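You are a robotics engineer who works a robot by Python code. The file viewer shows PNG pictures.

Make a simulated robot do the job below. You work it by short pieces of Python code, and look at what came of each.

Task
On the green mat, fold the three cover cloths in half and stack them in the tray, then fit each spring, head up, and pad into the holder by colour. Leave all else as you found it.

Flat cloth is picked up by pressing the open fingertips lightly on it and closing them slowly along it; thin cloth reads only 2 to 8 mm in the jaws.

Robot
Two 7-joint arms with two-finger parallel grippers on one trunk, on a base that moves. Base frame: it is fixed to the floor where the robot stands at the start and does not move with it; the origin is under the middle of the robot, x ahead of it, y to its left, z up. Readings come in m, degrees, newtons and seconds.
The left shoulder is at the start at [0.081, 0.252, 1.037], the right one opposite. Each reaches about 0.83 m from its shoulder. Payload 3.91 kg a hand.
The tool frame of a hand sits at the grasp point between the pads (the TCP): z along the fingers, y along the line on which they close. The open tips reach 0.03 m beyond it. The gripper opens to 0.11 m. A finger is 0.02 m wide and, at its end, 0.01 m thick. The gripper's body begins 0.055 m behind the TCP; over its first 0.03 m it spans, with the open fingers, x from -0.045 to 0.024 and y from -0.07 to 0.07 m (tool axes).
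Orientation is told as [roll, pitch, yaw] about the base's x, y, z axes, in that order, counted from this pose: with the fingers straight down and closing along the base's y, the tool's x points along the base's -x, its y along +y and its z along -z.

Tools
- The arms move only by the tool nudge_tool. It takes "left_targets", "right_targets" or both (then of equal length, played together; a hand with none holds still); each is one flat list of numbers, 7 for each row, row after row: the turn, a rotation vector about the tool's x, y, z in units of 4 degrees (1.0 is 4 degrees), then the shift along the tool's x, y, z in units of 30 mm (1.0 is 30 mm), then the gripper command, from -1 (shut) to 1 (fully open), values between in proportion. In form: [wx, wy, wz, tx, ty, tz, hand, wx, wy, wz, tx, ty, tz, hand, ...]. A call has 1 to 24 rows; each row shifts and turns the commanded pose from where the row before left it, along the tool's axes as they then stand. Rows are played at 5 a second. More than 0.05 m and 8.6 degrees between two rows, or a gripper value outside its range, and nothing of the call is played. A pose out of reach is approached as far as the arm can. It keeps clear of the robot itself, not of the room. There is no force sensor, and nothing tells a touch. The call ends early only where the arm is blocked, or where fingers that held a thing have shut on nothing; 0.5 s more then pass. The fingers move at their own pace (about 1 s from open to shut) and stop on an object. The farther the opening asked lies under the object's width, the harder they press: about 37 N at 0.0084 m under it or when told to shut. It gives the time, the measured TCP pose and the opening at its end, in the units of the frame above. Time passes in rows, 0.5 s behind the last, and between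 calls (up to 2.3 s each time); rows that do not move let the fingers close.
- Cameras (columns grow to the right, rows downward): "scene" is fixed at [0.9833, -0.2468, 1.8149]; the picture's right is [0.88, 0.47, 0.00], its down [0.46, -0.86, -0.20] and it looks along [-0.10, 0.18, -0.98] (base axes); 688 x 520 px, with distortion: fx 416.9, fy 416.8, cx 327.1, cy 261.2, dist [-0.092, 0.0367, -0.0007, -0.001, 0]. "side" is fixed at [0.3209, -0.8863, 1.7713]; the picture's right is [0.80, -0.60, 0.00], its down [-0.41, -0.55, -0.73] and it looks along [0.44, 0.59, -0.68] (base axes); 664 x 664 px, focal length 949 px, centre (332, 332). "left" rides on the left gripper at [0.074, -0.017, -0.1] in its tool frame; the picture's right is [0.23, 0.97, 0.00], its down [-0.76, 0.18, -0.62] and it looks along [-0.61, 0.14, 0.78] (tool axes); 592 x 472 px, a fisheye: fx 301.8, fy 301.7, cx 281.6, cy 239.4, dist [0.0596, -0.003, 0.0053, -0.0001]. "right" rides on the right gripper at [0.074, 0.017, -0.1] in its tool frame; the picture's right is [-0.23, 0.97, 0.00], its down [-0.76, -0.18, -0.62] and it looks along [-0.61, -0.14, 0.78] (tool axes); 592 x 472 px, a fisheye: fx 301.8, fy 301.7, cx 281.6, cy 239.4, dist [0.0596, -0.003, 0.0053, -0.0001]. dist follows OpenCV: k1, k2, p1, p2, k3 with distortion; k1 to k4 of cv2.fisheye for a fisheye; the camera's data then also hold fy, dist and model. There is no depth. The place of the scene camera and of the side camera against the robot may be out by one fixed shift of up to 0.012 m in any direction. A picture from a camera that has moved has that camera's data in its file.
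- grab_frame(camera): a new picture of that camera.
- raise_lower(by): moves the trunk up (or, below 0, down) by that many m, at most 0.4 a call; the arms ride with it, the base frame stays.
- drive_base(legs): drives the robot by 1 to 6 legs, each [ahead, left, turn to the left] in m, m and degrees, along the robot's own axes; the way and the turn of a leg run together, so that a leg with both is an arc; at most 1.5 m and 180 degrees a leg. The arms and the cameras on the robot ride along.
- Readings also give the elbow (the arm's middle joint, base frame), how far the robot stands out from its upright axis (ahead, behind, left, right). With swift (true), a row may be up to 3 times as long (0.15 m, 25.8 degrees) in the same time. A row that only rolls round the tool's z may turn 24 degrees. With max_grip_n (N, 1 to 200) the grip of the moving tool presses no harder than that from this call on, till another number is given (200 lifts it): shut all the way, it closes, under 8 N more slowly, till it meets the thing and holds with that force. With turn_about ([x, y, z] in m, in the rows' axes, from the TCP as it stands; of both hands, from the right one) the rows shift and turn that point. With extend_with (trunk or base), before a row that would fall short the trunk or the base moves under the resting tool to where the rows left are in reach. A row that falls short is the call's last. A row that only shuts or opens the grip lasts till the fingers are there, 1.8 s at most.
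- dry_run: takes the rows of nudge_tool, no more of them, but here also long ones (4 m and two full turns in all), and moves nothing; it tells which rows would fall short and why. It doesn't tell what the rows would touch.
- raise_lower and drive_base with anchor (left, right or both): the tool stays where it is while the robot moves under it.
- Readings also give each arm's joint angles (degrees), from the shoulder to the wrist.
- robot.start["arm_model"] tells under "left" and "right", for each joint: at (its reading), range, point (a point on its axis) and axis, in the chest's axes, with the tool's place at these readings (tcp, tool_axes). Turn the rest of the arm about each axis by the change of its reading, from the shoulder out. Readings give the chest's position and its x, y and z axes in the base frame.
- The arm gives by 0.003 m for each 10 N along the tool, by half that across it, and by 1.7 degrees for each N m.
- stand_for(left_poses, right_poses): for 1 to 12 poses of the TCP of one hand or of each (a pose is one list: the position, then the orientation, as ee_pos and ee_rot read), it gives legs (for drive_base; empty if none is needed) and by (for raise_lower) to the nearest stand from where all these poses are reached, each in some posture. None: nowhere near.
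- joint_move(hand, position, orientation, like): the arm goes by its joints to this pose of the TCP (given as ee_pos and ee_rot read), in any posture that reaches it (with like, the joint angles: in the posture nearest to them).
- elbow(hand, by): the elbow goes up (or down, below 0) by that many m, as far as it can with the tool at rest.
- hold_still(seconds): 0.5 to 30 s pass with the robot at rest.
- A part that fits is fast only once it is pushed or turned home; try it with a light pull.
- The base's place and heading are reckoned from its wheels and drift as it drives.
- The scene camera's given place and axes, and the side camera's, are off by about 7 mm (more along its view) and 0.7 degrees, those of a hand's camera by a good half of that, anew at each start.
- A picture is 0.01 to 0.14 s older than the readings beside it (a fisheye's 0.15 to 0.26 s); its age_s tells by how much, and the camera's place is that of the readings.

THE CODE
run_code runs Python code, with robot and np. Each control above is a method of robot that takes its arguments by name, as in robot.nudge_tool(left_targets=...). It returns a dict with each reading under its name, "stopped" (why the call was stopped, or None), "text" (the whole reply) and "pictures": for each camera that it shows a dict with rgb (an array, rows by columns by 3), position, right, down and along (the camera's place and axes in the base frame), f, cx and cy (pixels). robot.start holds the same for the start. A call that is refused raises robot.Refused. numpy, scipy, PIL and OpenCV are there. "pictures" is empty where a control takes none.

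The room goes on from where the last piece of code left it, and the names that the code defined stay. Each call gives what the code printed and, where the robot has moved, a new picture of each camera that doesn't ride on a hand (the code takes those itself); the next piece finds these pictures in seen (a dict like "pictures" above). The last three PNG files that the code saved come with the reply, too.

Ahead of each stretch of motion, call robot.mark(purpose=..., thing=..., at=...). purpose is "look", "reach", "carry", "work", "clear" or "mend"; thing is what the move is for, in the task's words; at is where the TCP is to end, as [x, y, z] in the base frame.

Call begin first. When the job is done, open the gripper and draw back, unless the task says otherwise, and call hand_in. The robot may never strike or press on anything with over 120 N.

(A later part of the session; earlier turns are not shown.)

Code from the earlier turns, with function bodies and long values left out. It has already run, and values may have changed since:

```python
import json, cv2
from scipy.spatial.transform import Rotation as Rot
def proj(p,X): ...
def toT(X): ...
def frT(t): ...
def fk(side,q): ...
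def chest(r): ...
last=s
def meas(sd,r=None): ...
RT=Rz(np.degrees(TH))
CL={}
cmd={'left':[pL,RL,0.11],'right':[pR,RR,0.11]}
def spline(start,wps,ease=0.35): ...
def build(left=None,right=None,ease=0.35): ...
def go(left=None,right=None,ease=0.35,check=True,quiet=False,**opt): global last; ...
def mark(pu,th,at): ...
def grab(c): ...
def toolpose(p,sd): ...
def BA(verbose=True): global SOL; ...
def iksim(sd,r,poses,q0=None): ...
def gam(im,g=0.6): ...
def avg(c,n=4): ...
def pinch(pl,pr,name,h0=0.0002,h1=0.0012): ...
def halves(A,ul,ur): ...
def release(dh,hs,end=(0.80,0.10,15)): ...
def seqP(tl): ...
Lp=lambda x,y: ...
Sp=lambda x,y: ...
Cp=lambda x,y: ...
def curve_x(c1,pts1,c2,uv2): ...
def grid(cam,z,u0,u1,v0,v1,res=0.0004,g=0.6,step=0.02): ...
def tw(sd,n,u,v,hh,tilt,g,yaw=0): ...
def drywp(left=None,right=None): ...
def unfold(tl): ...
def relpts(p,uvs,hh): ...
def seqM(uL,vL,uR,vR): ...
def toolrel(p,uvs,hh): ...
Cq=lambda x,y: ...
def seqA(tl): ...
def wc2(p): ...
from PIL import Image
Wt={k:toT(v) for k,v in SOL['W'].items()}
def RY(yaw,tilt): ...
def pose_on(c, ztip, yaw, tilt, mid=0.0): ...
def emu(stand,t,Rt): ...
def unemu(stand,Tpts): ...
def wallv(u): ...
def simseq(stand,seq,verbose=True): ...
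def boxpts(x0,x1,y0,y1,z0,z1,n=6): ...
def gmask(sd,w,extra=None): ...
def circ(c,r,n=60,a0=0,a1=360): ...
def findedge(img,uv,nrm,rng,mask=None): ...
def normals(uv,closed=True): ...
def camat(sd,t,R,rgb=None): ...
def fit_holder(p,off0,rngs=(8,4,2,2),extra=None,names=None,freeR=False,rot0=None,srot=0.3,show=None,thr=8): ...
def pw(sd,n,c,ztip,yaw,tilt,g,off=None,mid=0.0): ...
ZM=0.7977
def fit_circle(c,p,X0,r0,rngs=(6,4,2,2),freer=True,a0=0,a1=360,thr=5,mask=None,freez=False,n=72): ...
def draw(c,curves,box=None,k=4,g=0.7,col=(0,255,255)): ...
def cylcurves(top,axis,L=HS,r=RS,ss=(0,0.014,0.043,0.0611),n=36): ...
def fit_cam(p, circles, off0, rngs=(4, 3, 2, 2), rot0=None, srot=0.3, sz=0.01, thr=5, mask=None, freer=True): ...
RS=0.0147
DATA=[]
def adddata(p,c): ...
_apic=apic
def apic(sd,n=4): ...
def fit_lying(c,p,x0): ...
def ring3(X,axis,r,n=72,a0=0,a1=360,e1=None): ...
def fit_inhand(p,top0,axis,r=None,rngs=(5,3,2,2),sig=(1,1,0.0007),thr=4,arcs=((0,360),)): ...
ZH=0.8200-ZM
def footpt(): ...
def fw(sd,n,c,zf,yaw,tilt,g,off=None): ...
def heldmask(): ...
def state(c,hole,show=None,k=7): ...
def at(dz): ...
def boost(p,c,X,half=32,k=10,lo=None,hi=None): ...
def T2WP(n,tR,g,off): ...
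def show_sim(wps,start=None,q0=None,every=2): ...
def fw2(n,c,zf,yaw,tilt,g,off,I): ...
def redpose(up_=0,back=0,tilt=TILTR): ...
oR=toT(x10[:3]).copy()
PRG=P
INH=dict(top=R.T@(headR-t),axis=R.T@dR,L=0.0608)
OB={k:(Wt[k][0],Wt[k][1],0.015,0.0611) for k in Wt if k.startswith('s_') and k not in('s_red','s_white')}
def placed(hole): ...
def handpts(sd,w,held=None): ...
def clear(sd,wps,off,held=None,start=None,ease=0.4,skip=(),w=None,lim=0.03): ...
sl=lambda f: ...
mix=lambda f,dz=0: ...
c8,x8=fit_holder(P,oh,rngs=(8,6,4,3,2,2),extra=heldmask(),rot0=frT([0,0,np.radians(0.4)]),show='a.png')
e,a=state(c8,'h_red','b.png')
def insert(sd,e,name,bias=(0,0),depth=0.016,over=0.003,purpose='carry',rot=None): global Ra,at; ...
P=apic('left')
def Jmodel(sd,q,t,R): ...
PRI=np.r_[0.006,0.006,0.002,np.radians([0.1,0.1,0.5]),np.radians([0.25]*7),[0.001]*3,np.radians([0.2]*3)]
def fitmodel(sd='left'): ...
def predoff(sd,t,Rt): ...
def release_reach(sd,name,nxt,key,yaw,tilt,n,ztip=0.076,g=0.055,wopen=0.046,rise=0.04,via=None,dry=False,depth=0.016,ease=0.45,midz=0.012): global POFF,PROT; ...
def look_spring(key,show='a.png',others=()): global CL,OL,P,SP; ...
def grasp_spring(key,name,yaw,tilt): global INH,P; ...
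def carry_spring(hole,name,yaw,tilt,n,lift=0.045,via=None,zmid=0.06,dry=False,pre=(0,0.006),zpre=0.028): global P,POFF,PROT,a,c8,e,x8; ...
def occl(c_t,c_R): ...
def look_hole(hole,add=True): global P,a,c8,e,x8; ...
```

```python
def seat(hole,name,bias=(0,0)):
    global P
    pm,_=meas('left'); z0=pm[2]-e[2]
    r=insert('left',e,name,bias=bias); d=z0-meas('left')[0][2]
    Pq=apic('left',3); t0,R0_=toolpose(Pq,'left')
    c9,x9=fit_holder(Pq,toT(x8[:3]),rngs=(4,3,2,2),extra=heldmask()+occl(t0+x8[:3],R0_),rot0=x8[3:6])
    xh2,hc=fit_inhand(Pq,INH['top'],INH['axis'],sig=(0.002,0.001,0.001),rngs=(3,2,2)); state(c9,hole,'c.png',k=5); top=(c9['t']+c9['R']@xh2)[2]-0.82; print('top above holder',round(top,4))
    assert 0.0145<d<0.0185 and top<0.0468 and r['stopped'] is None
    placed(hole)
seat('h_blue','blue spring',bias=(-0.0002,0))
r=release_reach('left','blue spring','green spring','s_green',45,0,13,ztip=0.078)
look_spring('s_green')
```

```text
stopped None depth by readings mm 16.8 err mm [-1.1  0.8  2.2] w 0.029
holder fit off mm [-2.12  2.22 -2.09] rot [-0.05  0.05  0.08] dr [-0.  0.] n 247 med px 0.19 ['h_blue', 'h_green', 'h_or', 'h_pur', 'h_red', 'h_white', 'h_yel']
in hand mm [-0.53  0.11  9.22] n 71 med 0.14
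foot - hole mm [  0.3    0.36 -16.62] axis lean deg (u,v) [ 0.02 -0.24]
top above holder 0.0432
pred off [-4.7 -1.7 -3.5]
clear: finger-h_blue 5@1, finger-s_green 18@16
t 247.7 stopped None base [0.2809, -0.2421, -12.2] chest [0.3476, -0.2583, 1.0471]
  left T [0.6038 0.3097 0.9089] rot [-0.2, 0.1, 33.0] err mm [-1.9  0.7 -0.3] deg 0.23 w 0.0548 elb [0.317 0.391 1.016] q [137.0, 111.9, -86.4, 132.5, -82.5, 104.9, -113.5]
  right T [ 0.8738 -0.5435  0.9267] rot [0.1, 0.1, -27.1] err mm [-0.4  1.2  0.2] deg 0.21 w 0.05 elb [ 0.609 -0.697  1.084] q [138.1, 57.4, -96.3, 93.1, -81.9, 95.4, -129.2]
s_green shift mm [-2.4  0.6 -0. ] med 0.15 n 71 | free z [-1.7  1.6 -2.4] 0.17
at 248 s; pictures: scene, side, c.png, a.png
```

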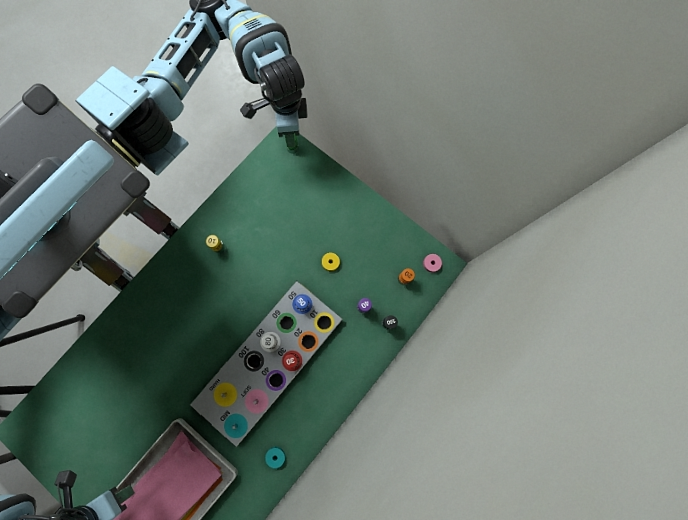

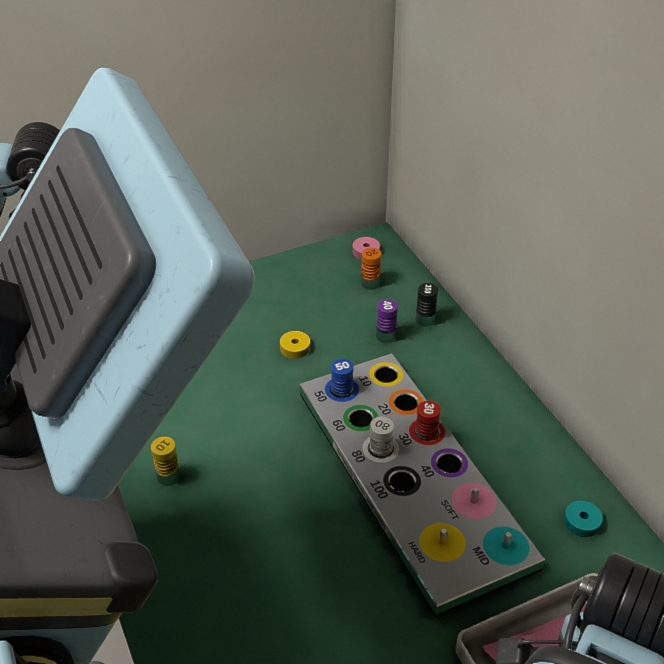

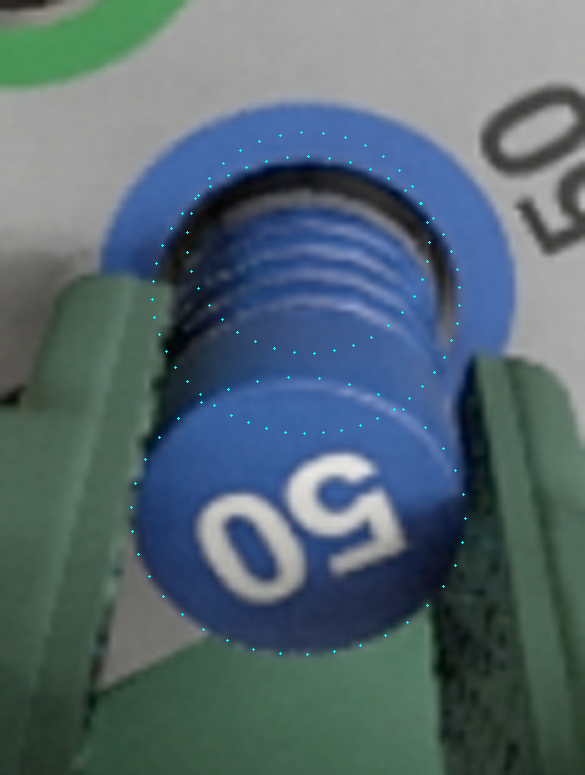

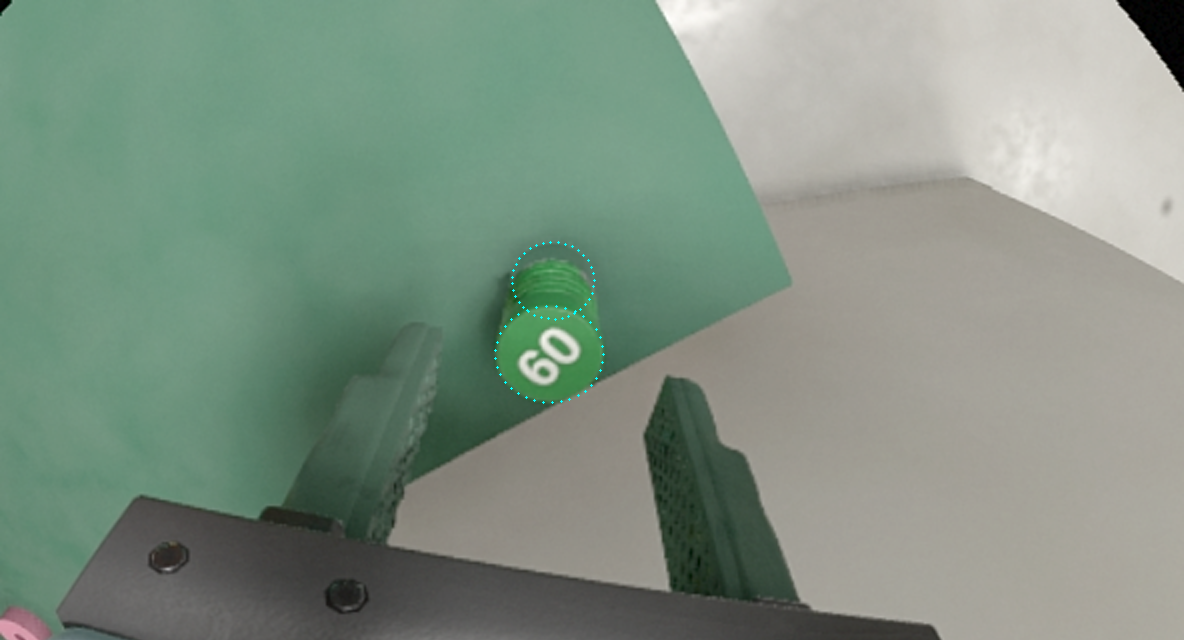

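```python
grasp_spring('s_green','green spring',45,0)
carry_spring('h_green','green spring',45,0,14,via=[-0.01,-0.035,0],pre=(-0.012,0.001),zmid=0.07,zpre=0.034,dry=True)
```

```text
grip 0.029 None
in hand mm [-0.7  -0.05 10.12] n 70 med 0.21
expected [-0.6  0.2  7.6] axis [-0.008  0.     1.   ]
pred off [-1.7  2.6 -1.7]
clear: held-mat 7@1, held-holder 13@19, finger-h_white 21@19, finger-h_blue 22@19
OK
at 249 s; pictures: scene, side
```

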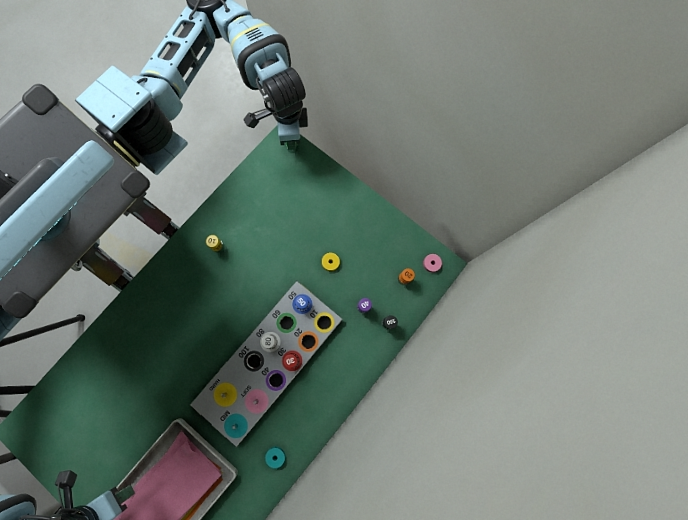

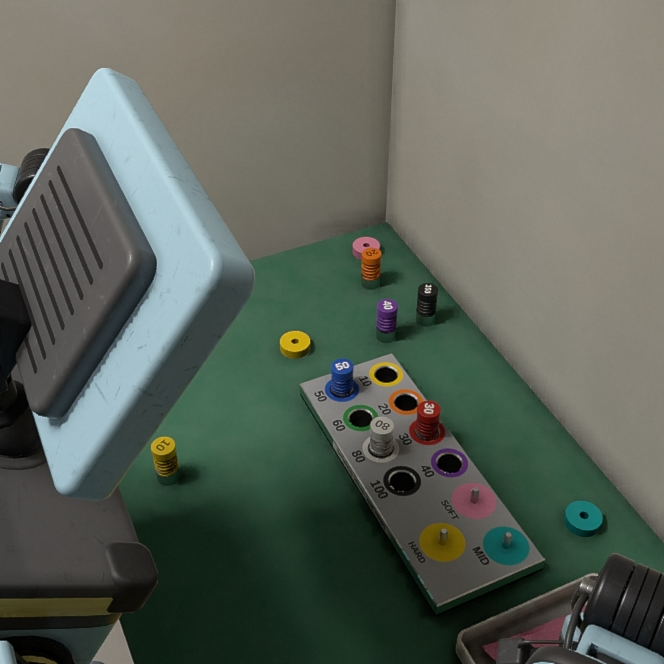

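```python
carry_spring('h_green','green spring',45,0,14,via=[-0.01,-0.035,0],pre=(-0.012,0.001),zmid=0.07,zpre=0.034)
```

```text
pred off [-1.7  2.6 -1.7]
clear: held-mat 7@1, held-holder 13@19, finger-h_white 21@19, finger-h_blue 22@19
w 0.029 err [-1.1  0.5 -0.9] q [128.5, 28.6, -86.9, 89.0, -85.8, 95.3, -74.1]
holder fit off mm [-1.7   2.47 -1.43] rot [0.29 0.25 0.3 ] dr [0.11 0.  ] n 263 med px 0.2 ['h_black', 'h_green', 'h_or', 'h_pur', 'h_red', 'h_white', 'h_yel', 'p_soft']
in hand mm [-0.84  0.27 10.26] n 71 med 0.2
foot - hole mm [-2.22  0.65 12.46] axis lean deg (u,v) [-0.02  0.39]
at 254 s; pictures: scene, side, a.png, b.png
```

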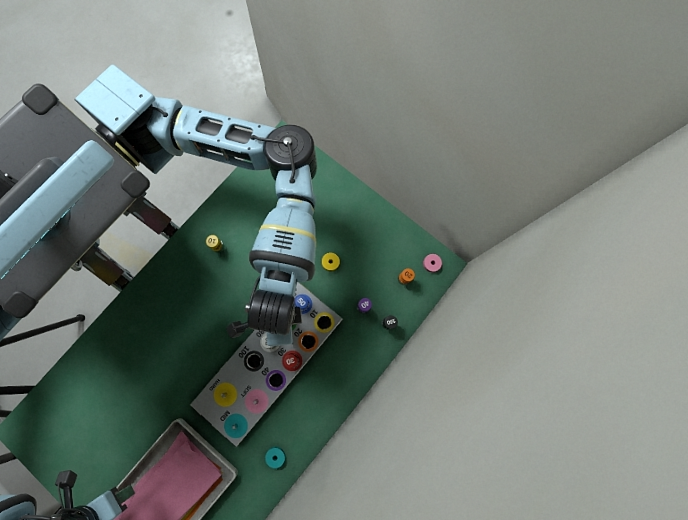

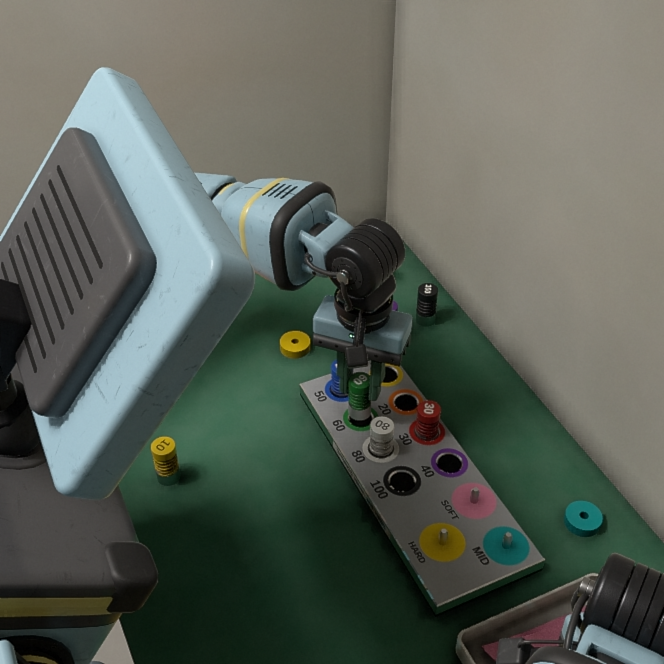

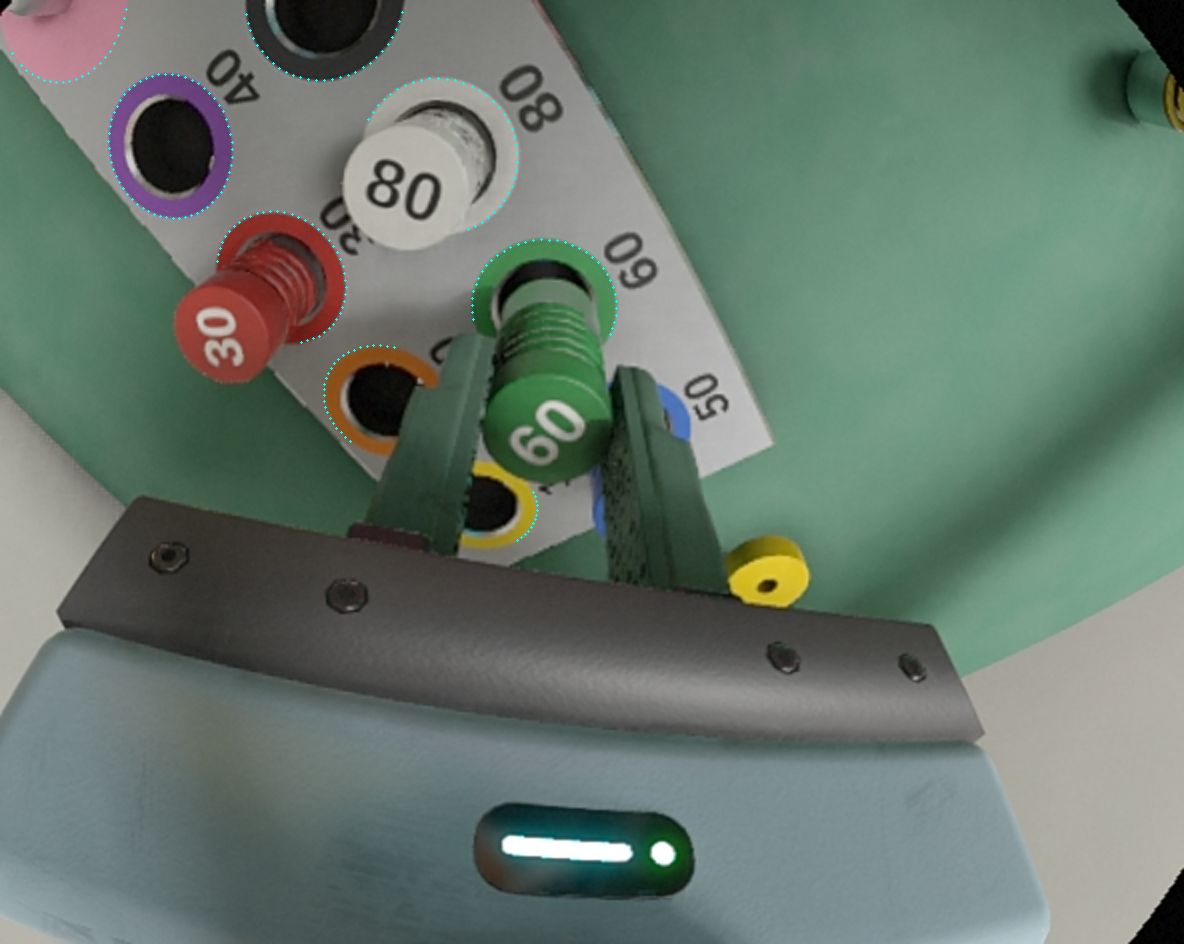

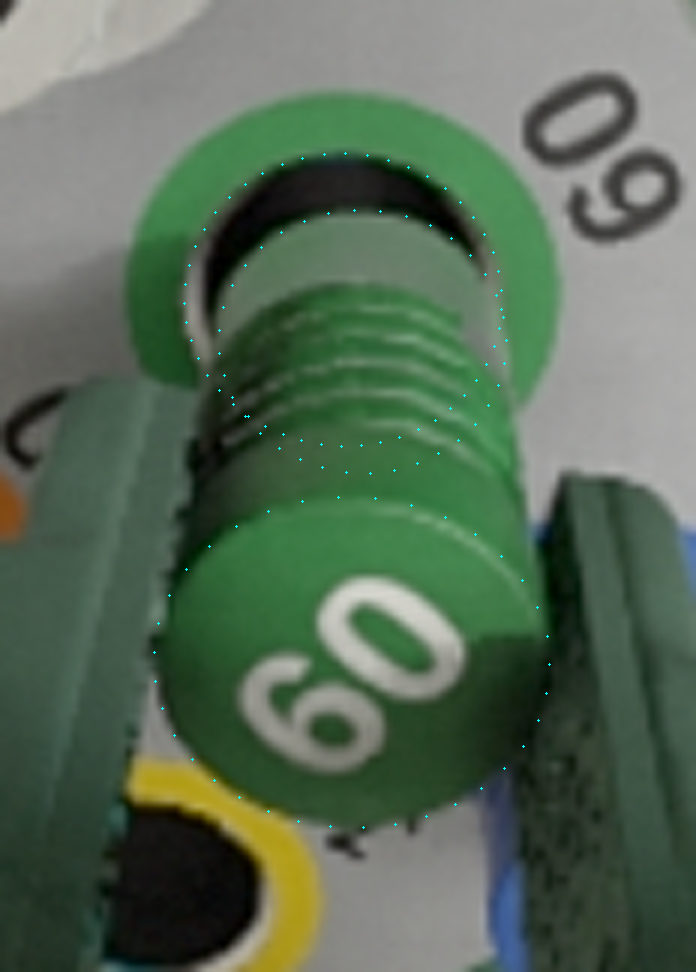

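```python
def release_reach(sd,name,nxt,key,yaw,tilt,n,zc=0.088,mid=0.010,g=0.055,wopen=0.044,rise=0.04,via=None,dry=False,ease=0.45,midz=0.012,other=None):
    global POFF,PROT
    Rc=cmd[sd][1]; c=Wt[key]; off0=POFF.copy(); off,rot=predoff(sd,*pose_on(c,zc,yaw,tilt,mid)); print('pred off',(off*1000).round(1))
    pr=meas(sd)[0]; pr=np.r_[cmd[sd][0][:2],pr[2]-0.0008]
    end=pw(sd,3,c,zc,yaw,tilt,g,off,mid); a_=pr+[0,0,rise]; rv=Rot.from_matrix(end[2]@Rc.T).as_rotvec(); sl=lambda f:Rot.from_rotvec(rv*f).as_matrix()@Rc
    mix=lambda f,dz=0:a_*(1-f)+end[1]*f+[0,0,dz]; n1=n//2
    L=[(3,a_,Rc,wopen),(n1,mix(0.5,midz)+(0 if via is None else frT(via)),sl(0.5),(wopen+g)/2),(n-n1,end[1],end[2],g)]
    clear(sd,L,(off+off0)/2,start=[pr,Rc,wopen],ease=ease,lim=0.02)
    sv=cmd[sd]; cmd[sd]=[pr,Rc,wopen]
    try:
        build(**{sd:L},ease=ease)
        if dry: o=iksim(sd,last,spline(cmd[sd],L,ease)); print('q',o[-1][0].round(0),'elb',o[-1][1][3].round(3))
    finally: cmd[sd]=sv
    tx=drywp(**{sd:L})
    if dry: print(tx); return L
    assert tx=='OK',tx
    POFF,PROT=off,rot
    mark('clear',name,a_); go(**{sd:[(1,pr,Rc,0.0),(1,pr,Rc,wopen)]},ease=1,quiet=True)
    mark('reach',nxt,end[1]); r=go(**{sd:L},ease=ease,quiet=True); print('err',(toT(meas(sd)[0]-cmd[sd][0])*1000).round(1),'q',r[sd+'_joint angles'],r['stopped']); return r
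seat('h_green','green spring',bias=(0,0))
L=release_reach('left','green spring','yellow spring','s_yel',15,-14,10,dry=True)
print(drywp(left=L+[pw('left',1,Wt['s_yel'],0.049,15,-14,0.05,POFF,0.01),pw('left',1,Wt['h_yel'],0.1,15,-14,0.05,POFF,0.01),pw('left',1,Wt['h_yel'],0.052,15,-14,0.05,POFF,0.01)]))
```

```text
stopped None depth by readings mm 15.7 err mm [-1.3  0.1  3.3] w 0.029
holder fit off mm [-1.74  2.45 -1.99] rot [0.19 0.25 0.23] dr [0.12 0.  ] n 241 med px 0.24 ['h_black', 'h_green', 'h_or', 'h_pur', 'h_red', 'h_white', 'h_yel', 'p_soft']
in hand mm [-0.99  0.28 10.37] n 71 med 0.2
foot - hole mm [  0.02  -0.48 -16.35] axis lean deg (u,v) [-0.01  0.17]
top above holder 0.0439
pred off [-2.8  0.  -2.1]
clear: finger-h_green 5@1, finger-h_white 14@1, finger-h_blue 17@1, finger-s_yel 20@13
q [125.  49. -79. 137. -67.  94. -75.] elb [0.652 0.301 1.047]
OK
OK
at 255 s; pictures: scene, side, c.png
```

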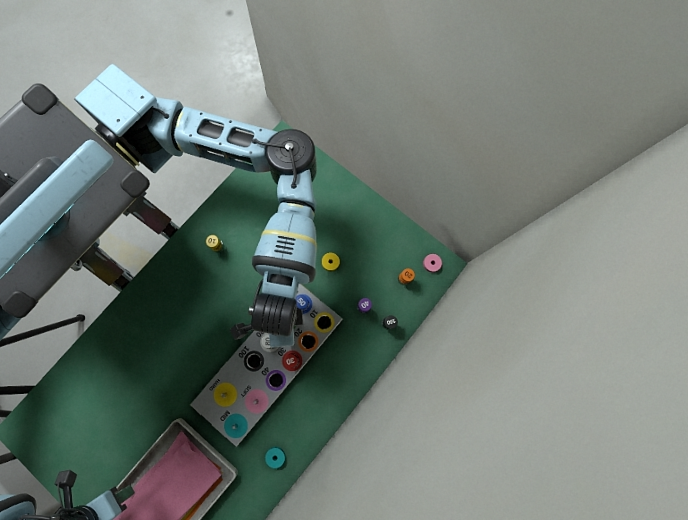

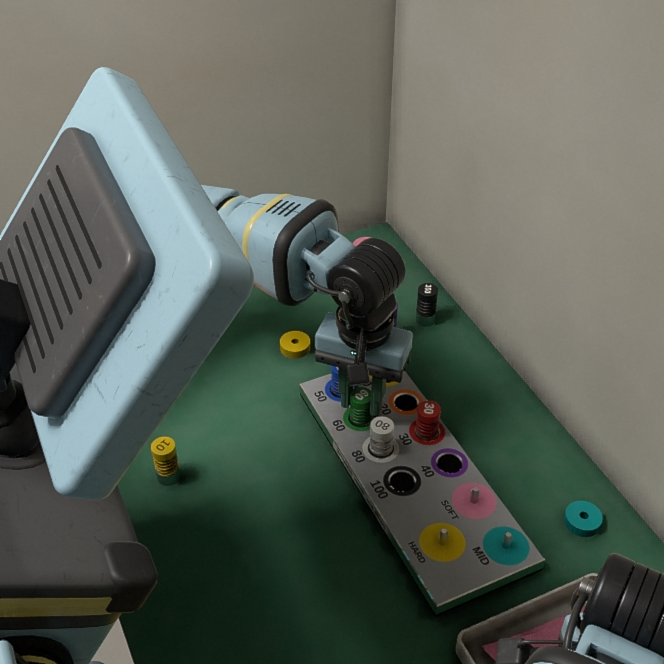

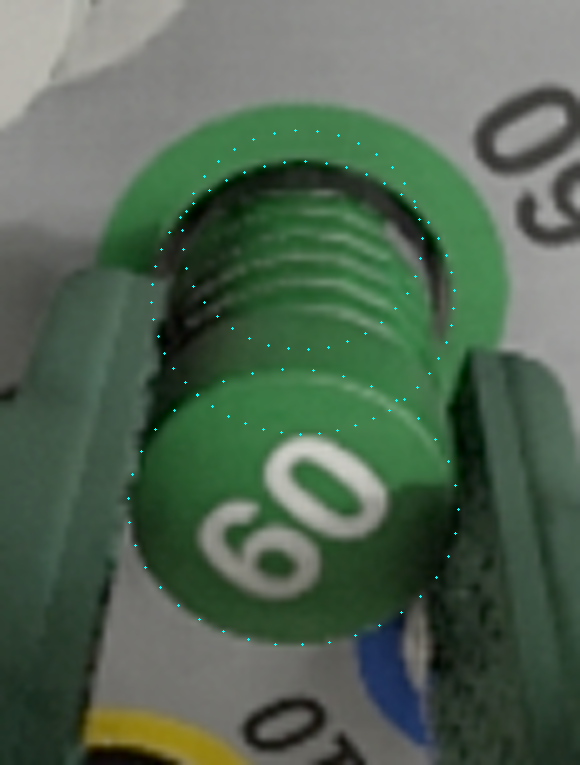

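```python
r=release_reach('left','green spring','yellow spring','s_yel',15,-14,10)
look_spring('s_yel')
```

```text
pred off [-2.8  0.  -2.1]
clear: finger-h_green 5@1, finger-h_white 14@1, finger-h_blue 17@1, finger-s_yel 20@13
err [-1.2  0.  -0.6] q [125.1, 48.7, -79.5, 137.4, -67.3, 93.7, -74.2] None
s_yel shift mm [-3.  -2.2 -0. ] med 0.08 n 72 | free z [-3.  -2.2 -0.1] 0.08
at 259 s; pictures: scene, side, a.png
```

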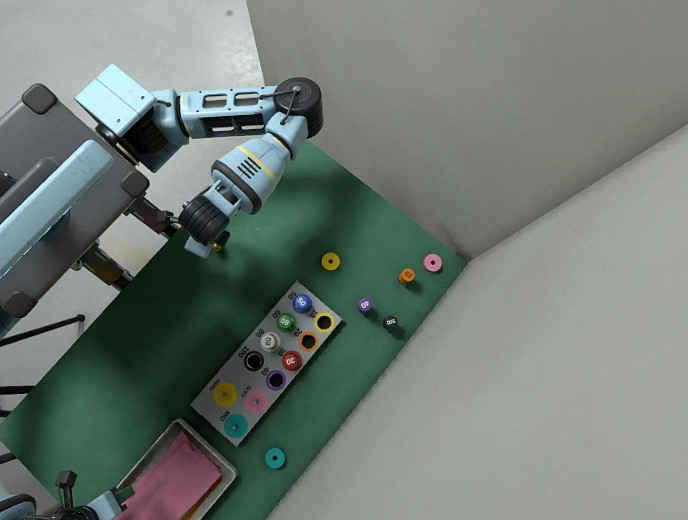

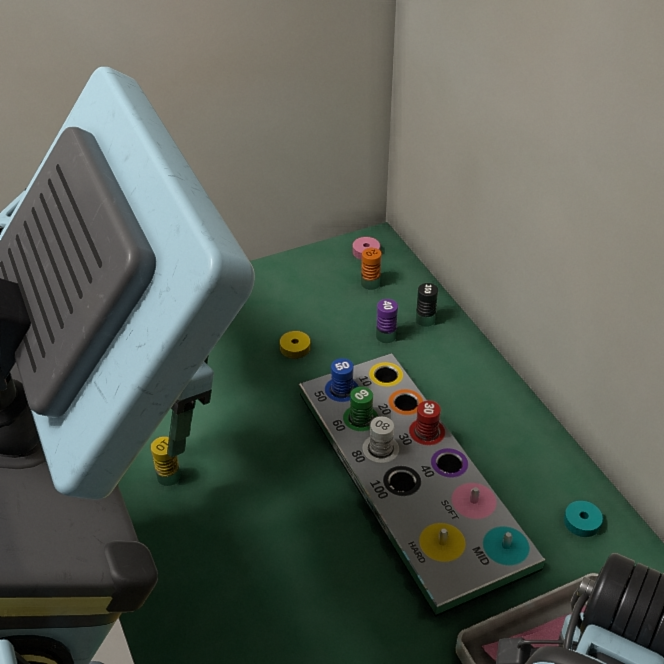

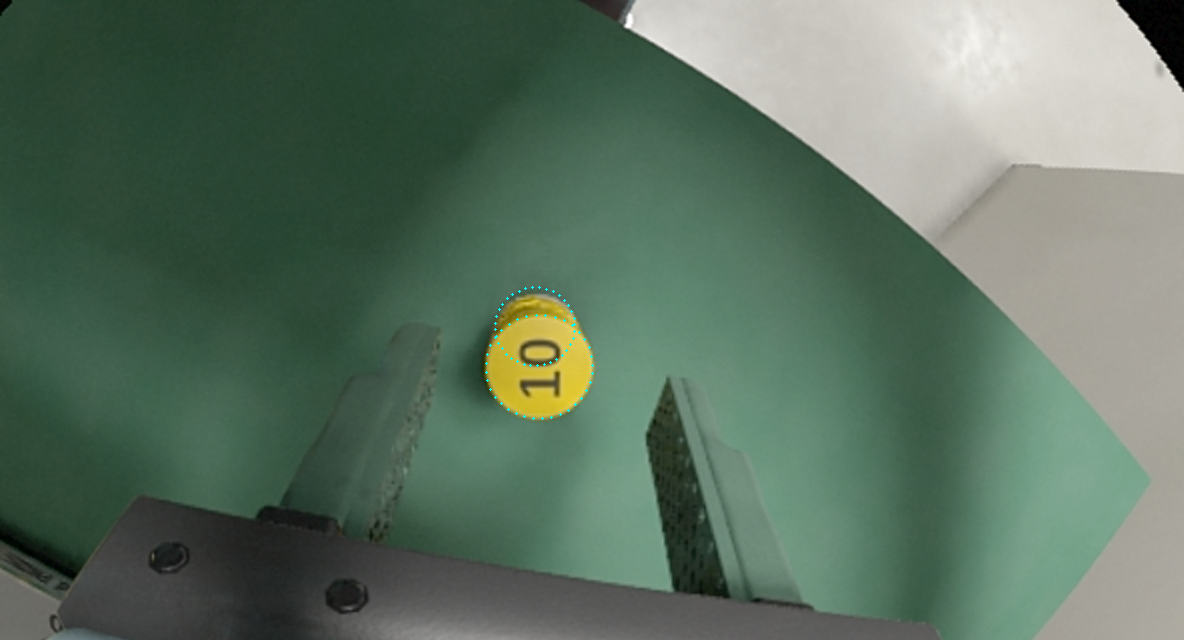

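```python
grasp_spring('s_yel','yellow spring',15,-14)
carry_spring('h_yel','yellow spring',15,-14,11,lift=0.04,pre=(-0.008,0.001),zmid=0.098,zpre=0.058,dry=True)
```

```text
grip 0.029 None
in hand mm [1.72 0.17 8.61] n 72 med 0.2
expected [2.3 0.2 7.3] axis [-0.24   0.     0.971]
pred off [-2.8  2.3 -1.5]
clear: held-mat 6@1, held-holder 13@17, held-h_blue 22@13
OK
at 261 s; pictures: scene, side
```

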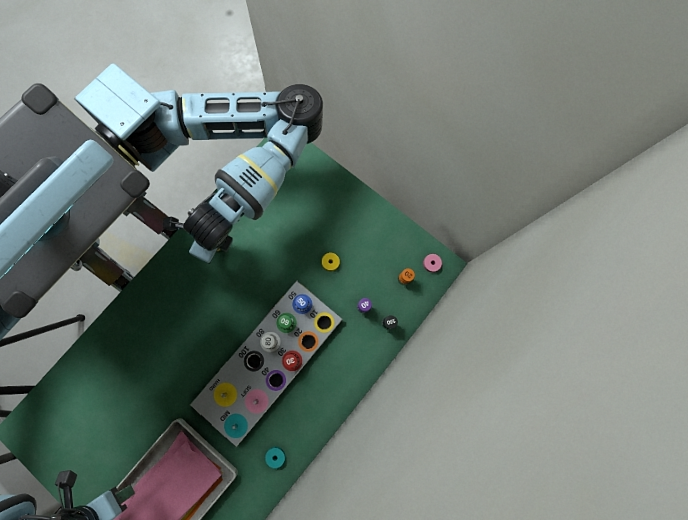

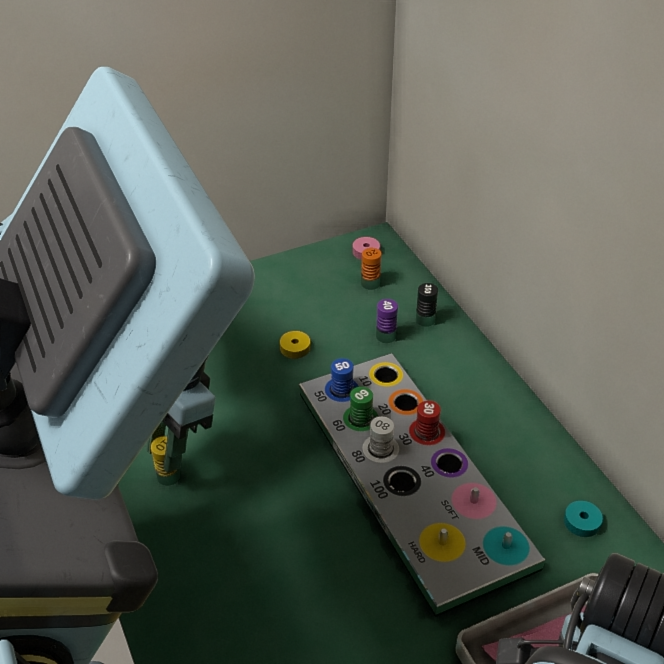

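```python
carry_spring('h_yel','yellow spring',15,-14,11,lift=0.04,pre=(-0.008,0.001),zmid=0.098,zpre=0.058)
```

```text
pred off [-2.8  2.3 -1.5]
clear: held-mat 6@1, held-holder 13@17, held-h_blue 22@13
w 0.0288 err [-0.6  0.9 -0.5] q [130.1, 20.1, -93.7, 51.5, -73.9, 102.0, -132.3]
holder fit off mm [-3.26  2.59  1.79] rot [0.02 0.52 0.17] dr [-0.  0.] n 306 med px 0.18 ['h_black', 'h_blue', 'h_green', 'h_or', 'h_pur', 'h_red', 'h_white', 'h_yel', 'p_soft']
in hand mm [ 1.84 -0.04  8.5 ] n 72 med 0.21
foot - hole mm [-2.09  1.   15.57] axis lean deg (u,v) [-0.63 -0.22]
at 265 s; pictures: scene, side, a.png, b.png
```

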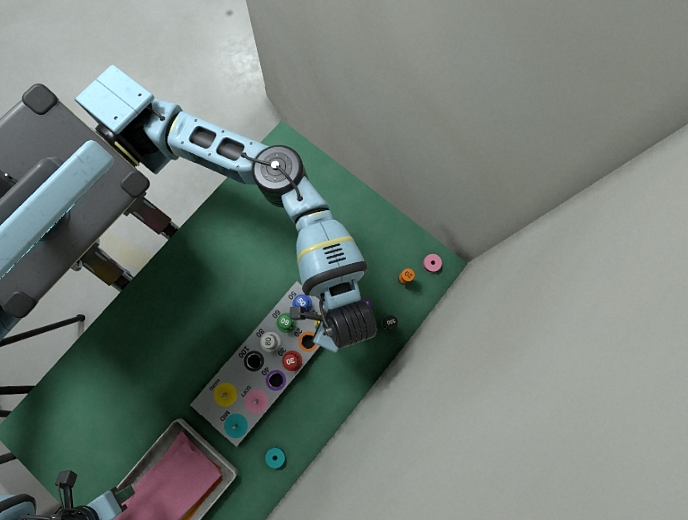

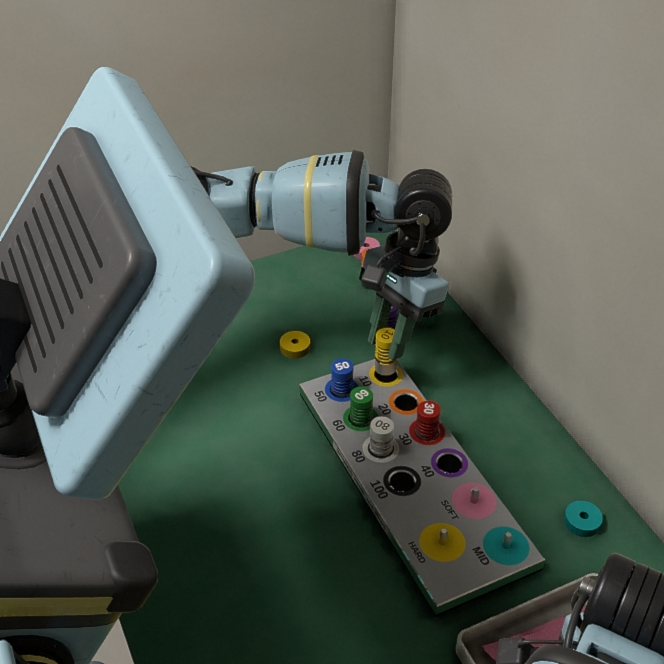

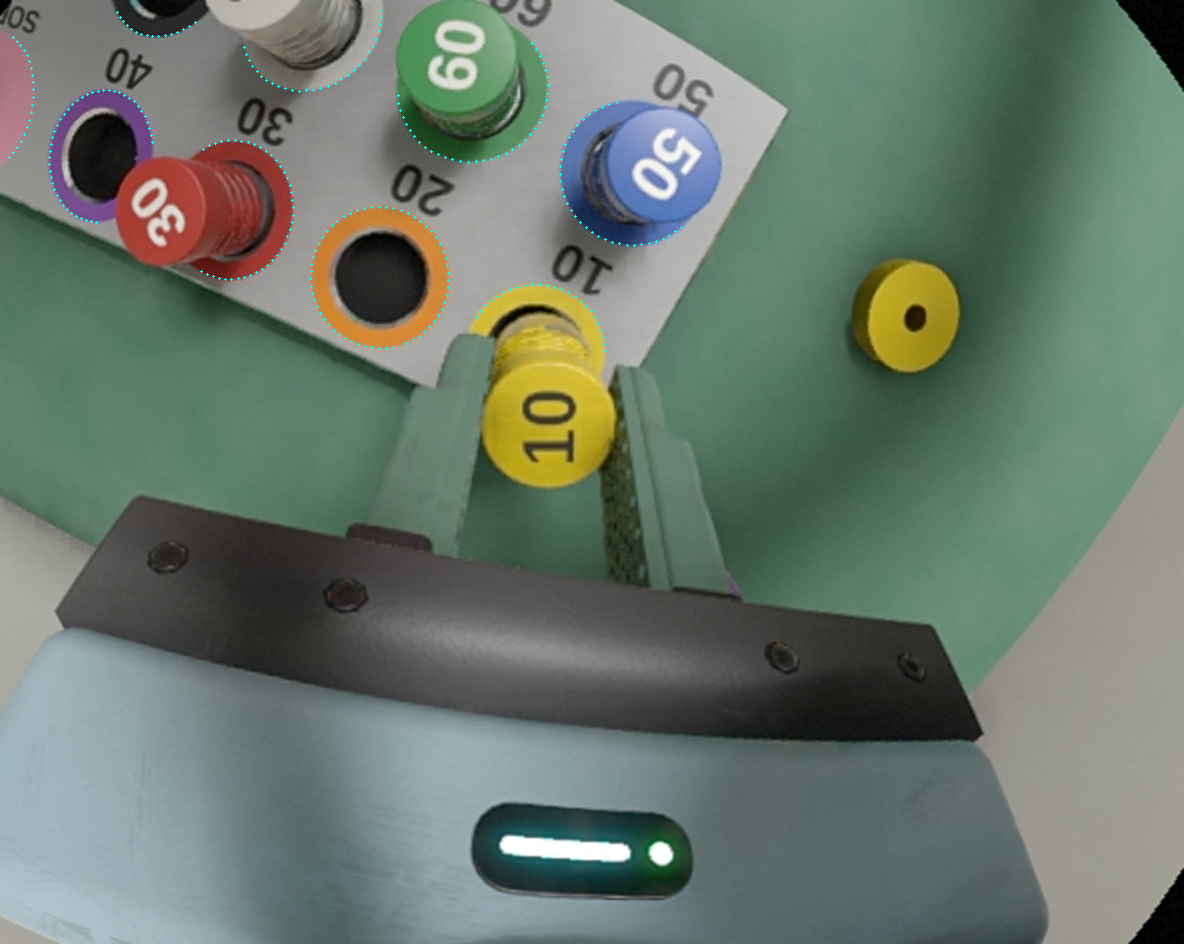

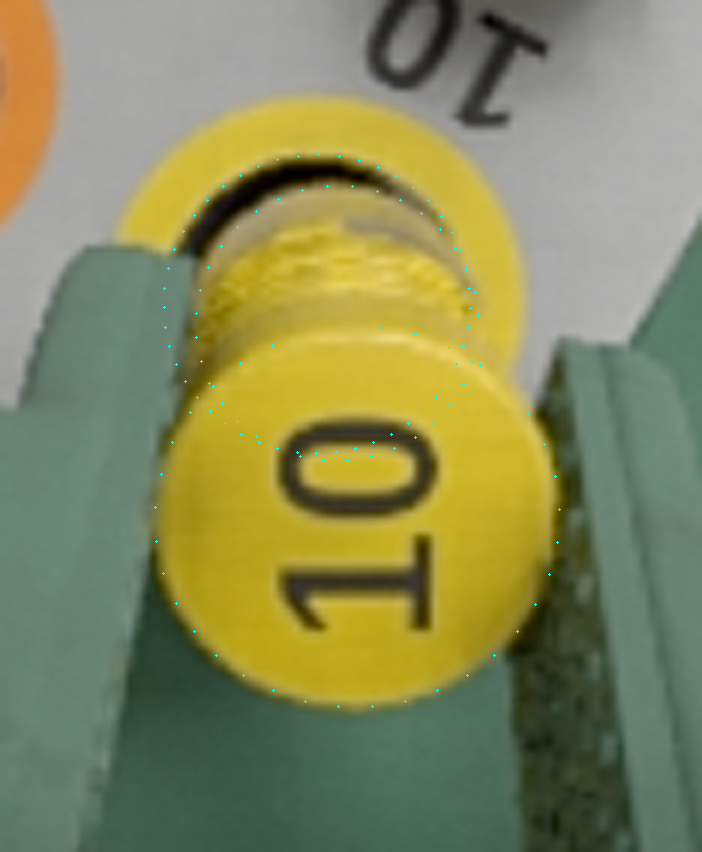

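```python
seat('h_yel','yellow spring',bias=(-0.0002,-0.0002))
L=release_reach('left','yellow spring','purple spring','s_pur',25,10,7,dry=True,midz=0.006)
```

```text
stopped None depth by readings mm 13.3 err mm [-1.3  0.3  5.7] w 0.0288
holder fit off mm [-2.42  3.35 -1.1 ] rot [0.05 0.49 0.19] dr [-0.  0.] n 238 med px 0.17 ['h_blue', 'h_green', 'h_or', 'h_pur', 'h_red', 'h_white', 'h_yel']
in hand mm [ 1.83 -0.06  8.46] n 69 med 0.23
foot - hole mm [  0.24  -0.12 -16.2 ] axis lean deg (u,v) [-0.36 -0.07]
top above holder 0.0445
Traceback (most recent call last):
  File "code106", line 2, in <module>
    seat('h_yel','yellow spring',bias=(-0.0002,-0.0002))
    ~~~~^^^^^^^^^^^^^^^^^^^^^^^^^^^^^^^^^^^^^^^^^^^^^^^^
  File "code99", line 9, in seat
    assert 0.0145<d<0.0185 and top<0.0468 and r['stopped'] is None
           ^^^^^^^^^^^^^^^^^^^^^^^^^^^^^^^^^^^^^^^^^^^^^^^^^^^^^^^
AssertionError
at 267 s; pictures: scene, side, c.png
```

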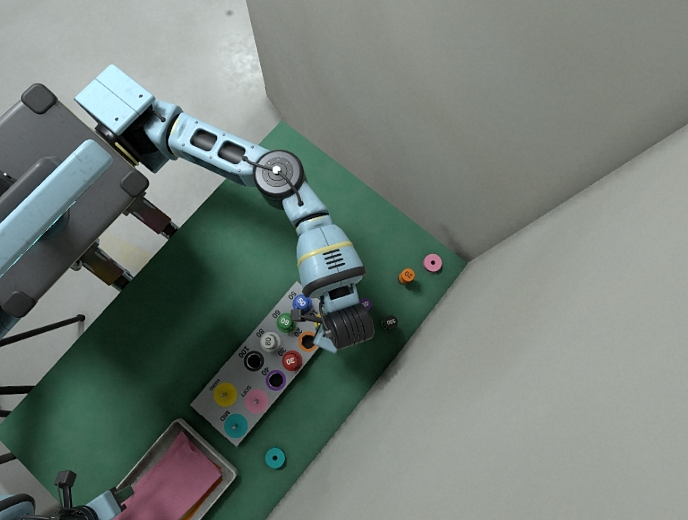

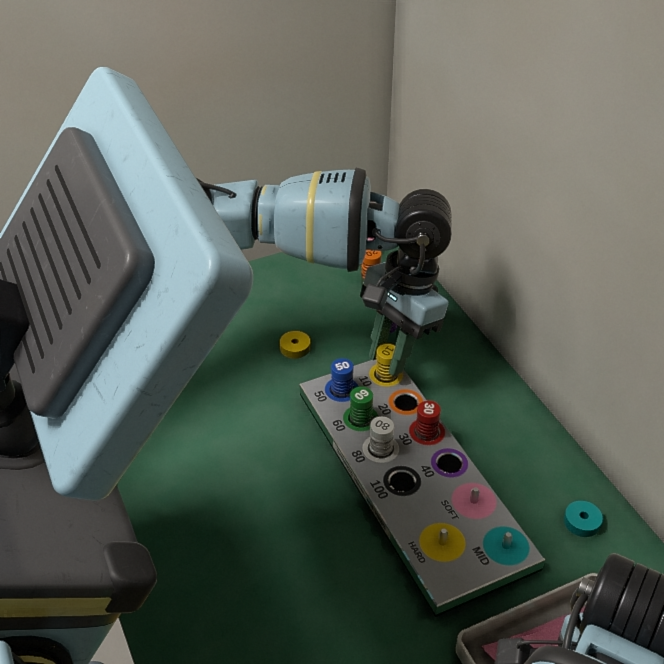

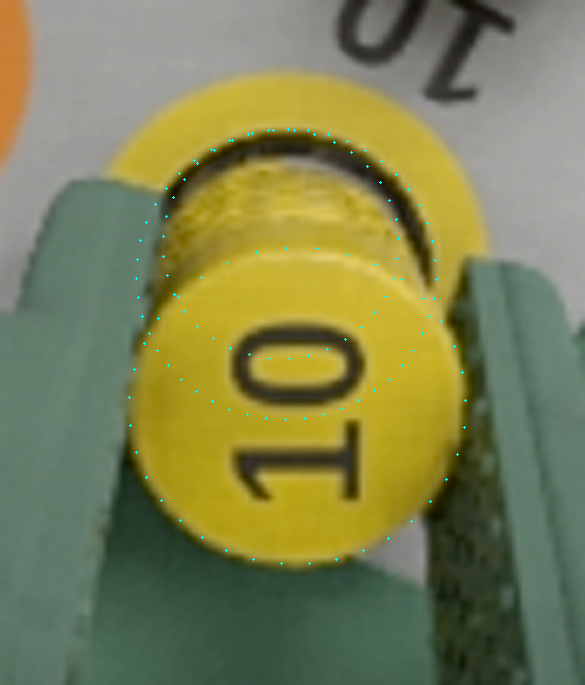

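```python
DATA.pop(); placed('h_yel')
def apic(sd,n=3,skip=3):
    for i in range(skip): grab(sd)
    p=_apic(sd,n); p['q']=last[sd+'_joint angles']; return p
r=release_reach('left','yellow spring','purple spring','s_pur',25,10,7,midz=0.006)
look_spring('s_pur')
```

```text
pred off [-3.4  2.6 -1.8]
clear: finger-h_yel 5@1
err [-1.8  0.5 -0.4] q [134.4, 33.0, -99.1, 66.9, -89.0, 85.3, -121.4] None
s_pur shift mm [ 1.2 -0.   0. ] med 0.12 n 71 | free z [ 0.2 -0.7  1.7] 0.13
at 270 s; pictures: scene, side, a.png
```

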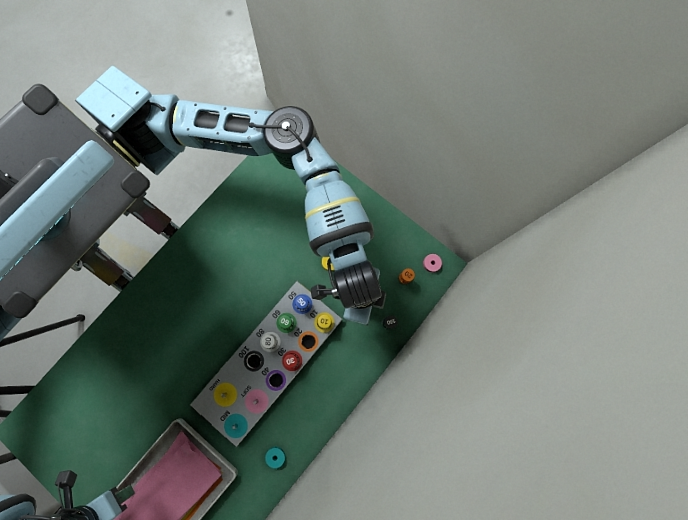

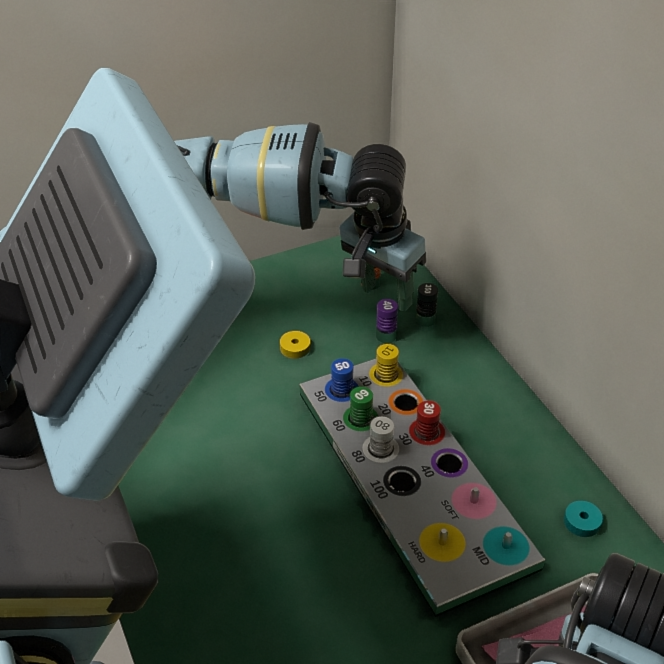

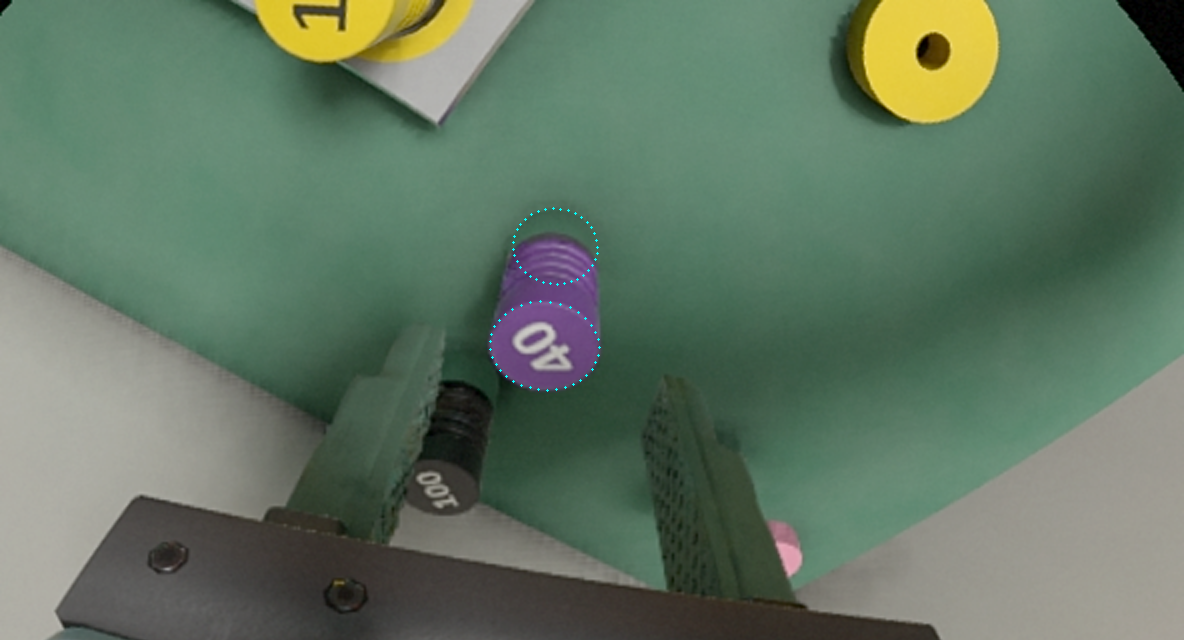

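```python
grasp_spring('s_pur','purple spring',25,10)
carry_spring('h_pur','purple spring',25,10,9,lift=0.05,pre=(0.004,0.002),via=[0.015,0,0],zmid=0.092,zpre=0.056,dry=True)
```

```text
grip 0.0292 None
in hand mm [-2.   -0.17  7.46] n 71 med 0.4
expected [-2.6  0.2  7.8] axis [0.172 0.    0.985]
pred off [-0.8  2.7 -1.2]
clear: held-mat 8@1, held-holder 13@15, finger-h_red 17@15, held-h_red 20@11
OK
at 272 s; pictures: scene, side
```

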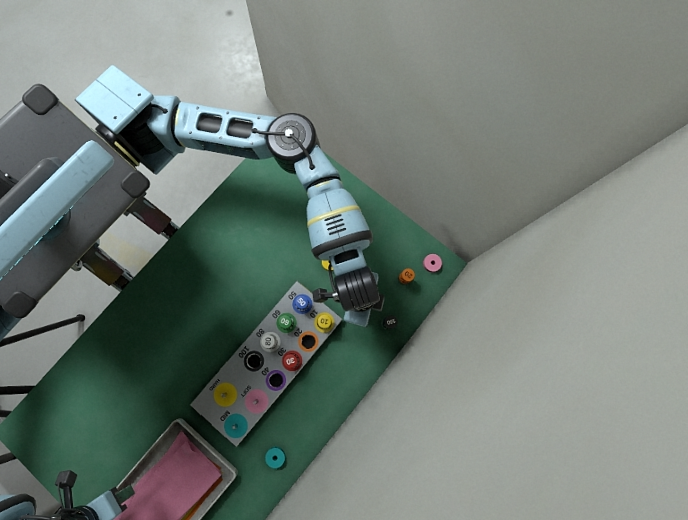

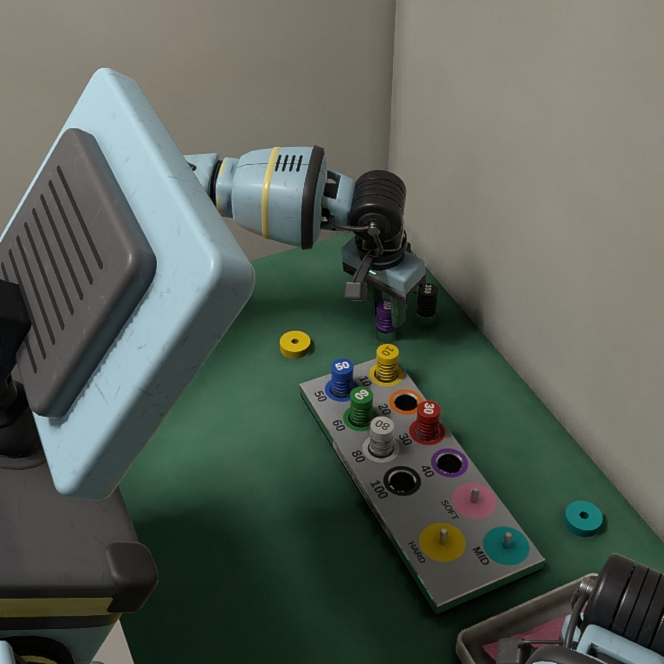

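```python
carry_spring('h_pur','purple spring',25,10,9,lift=0.05,pre=(0.004,0.002),via=[0.015,0,0],zmid=0.092,zpre=0.056)
```

```text
pred off [-0.8  2.7 -1.2]
clear: held-mat 8@1, held-holder 13@15, finger-h_red 17@15, held-h_red 20@11
w 0.0292 err [-0.8  1.  -0.9] q [134.1, 4.5, -97.7, 63.6, -87.5, 87.3, -96.3]
holder fit off mm [-2.06  2.95 -1.69] rot [0.21 0.09 0.37] dr [ 0. -0.] n 366 med px 0.18 ['h_black', 'h_green', 'h_or', 'h_pur', 'h_red', 'h_white', 'h_yel', 'p_mid', 'p_soft']
in hand mm [-1.92 -0.05  7.83] n 72 med 0.22
foot - hole mm [-2.81  1.25 11.67] axis lean deg (u,v) [-0.12  0.07]
at 276 s; pictures: scene, side, a.png, b.png
```

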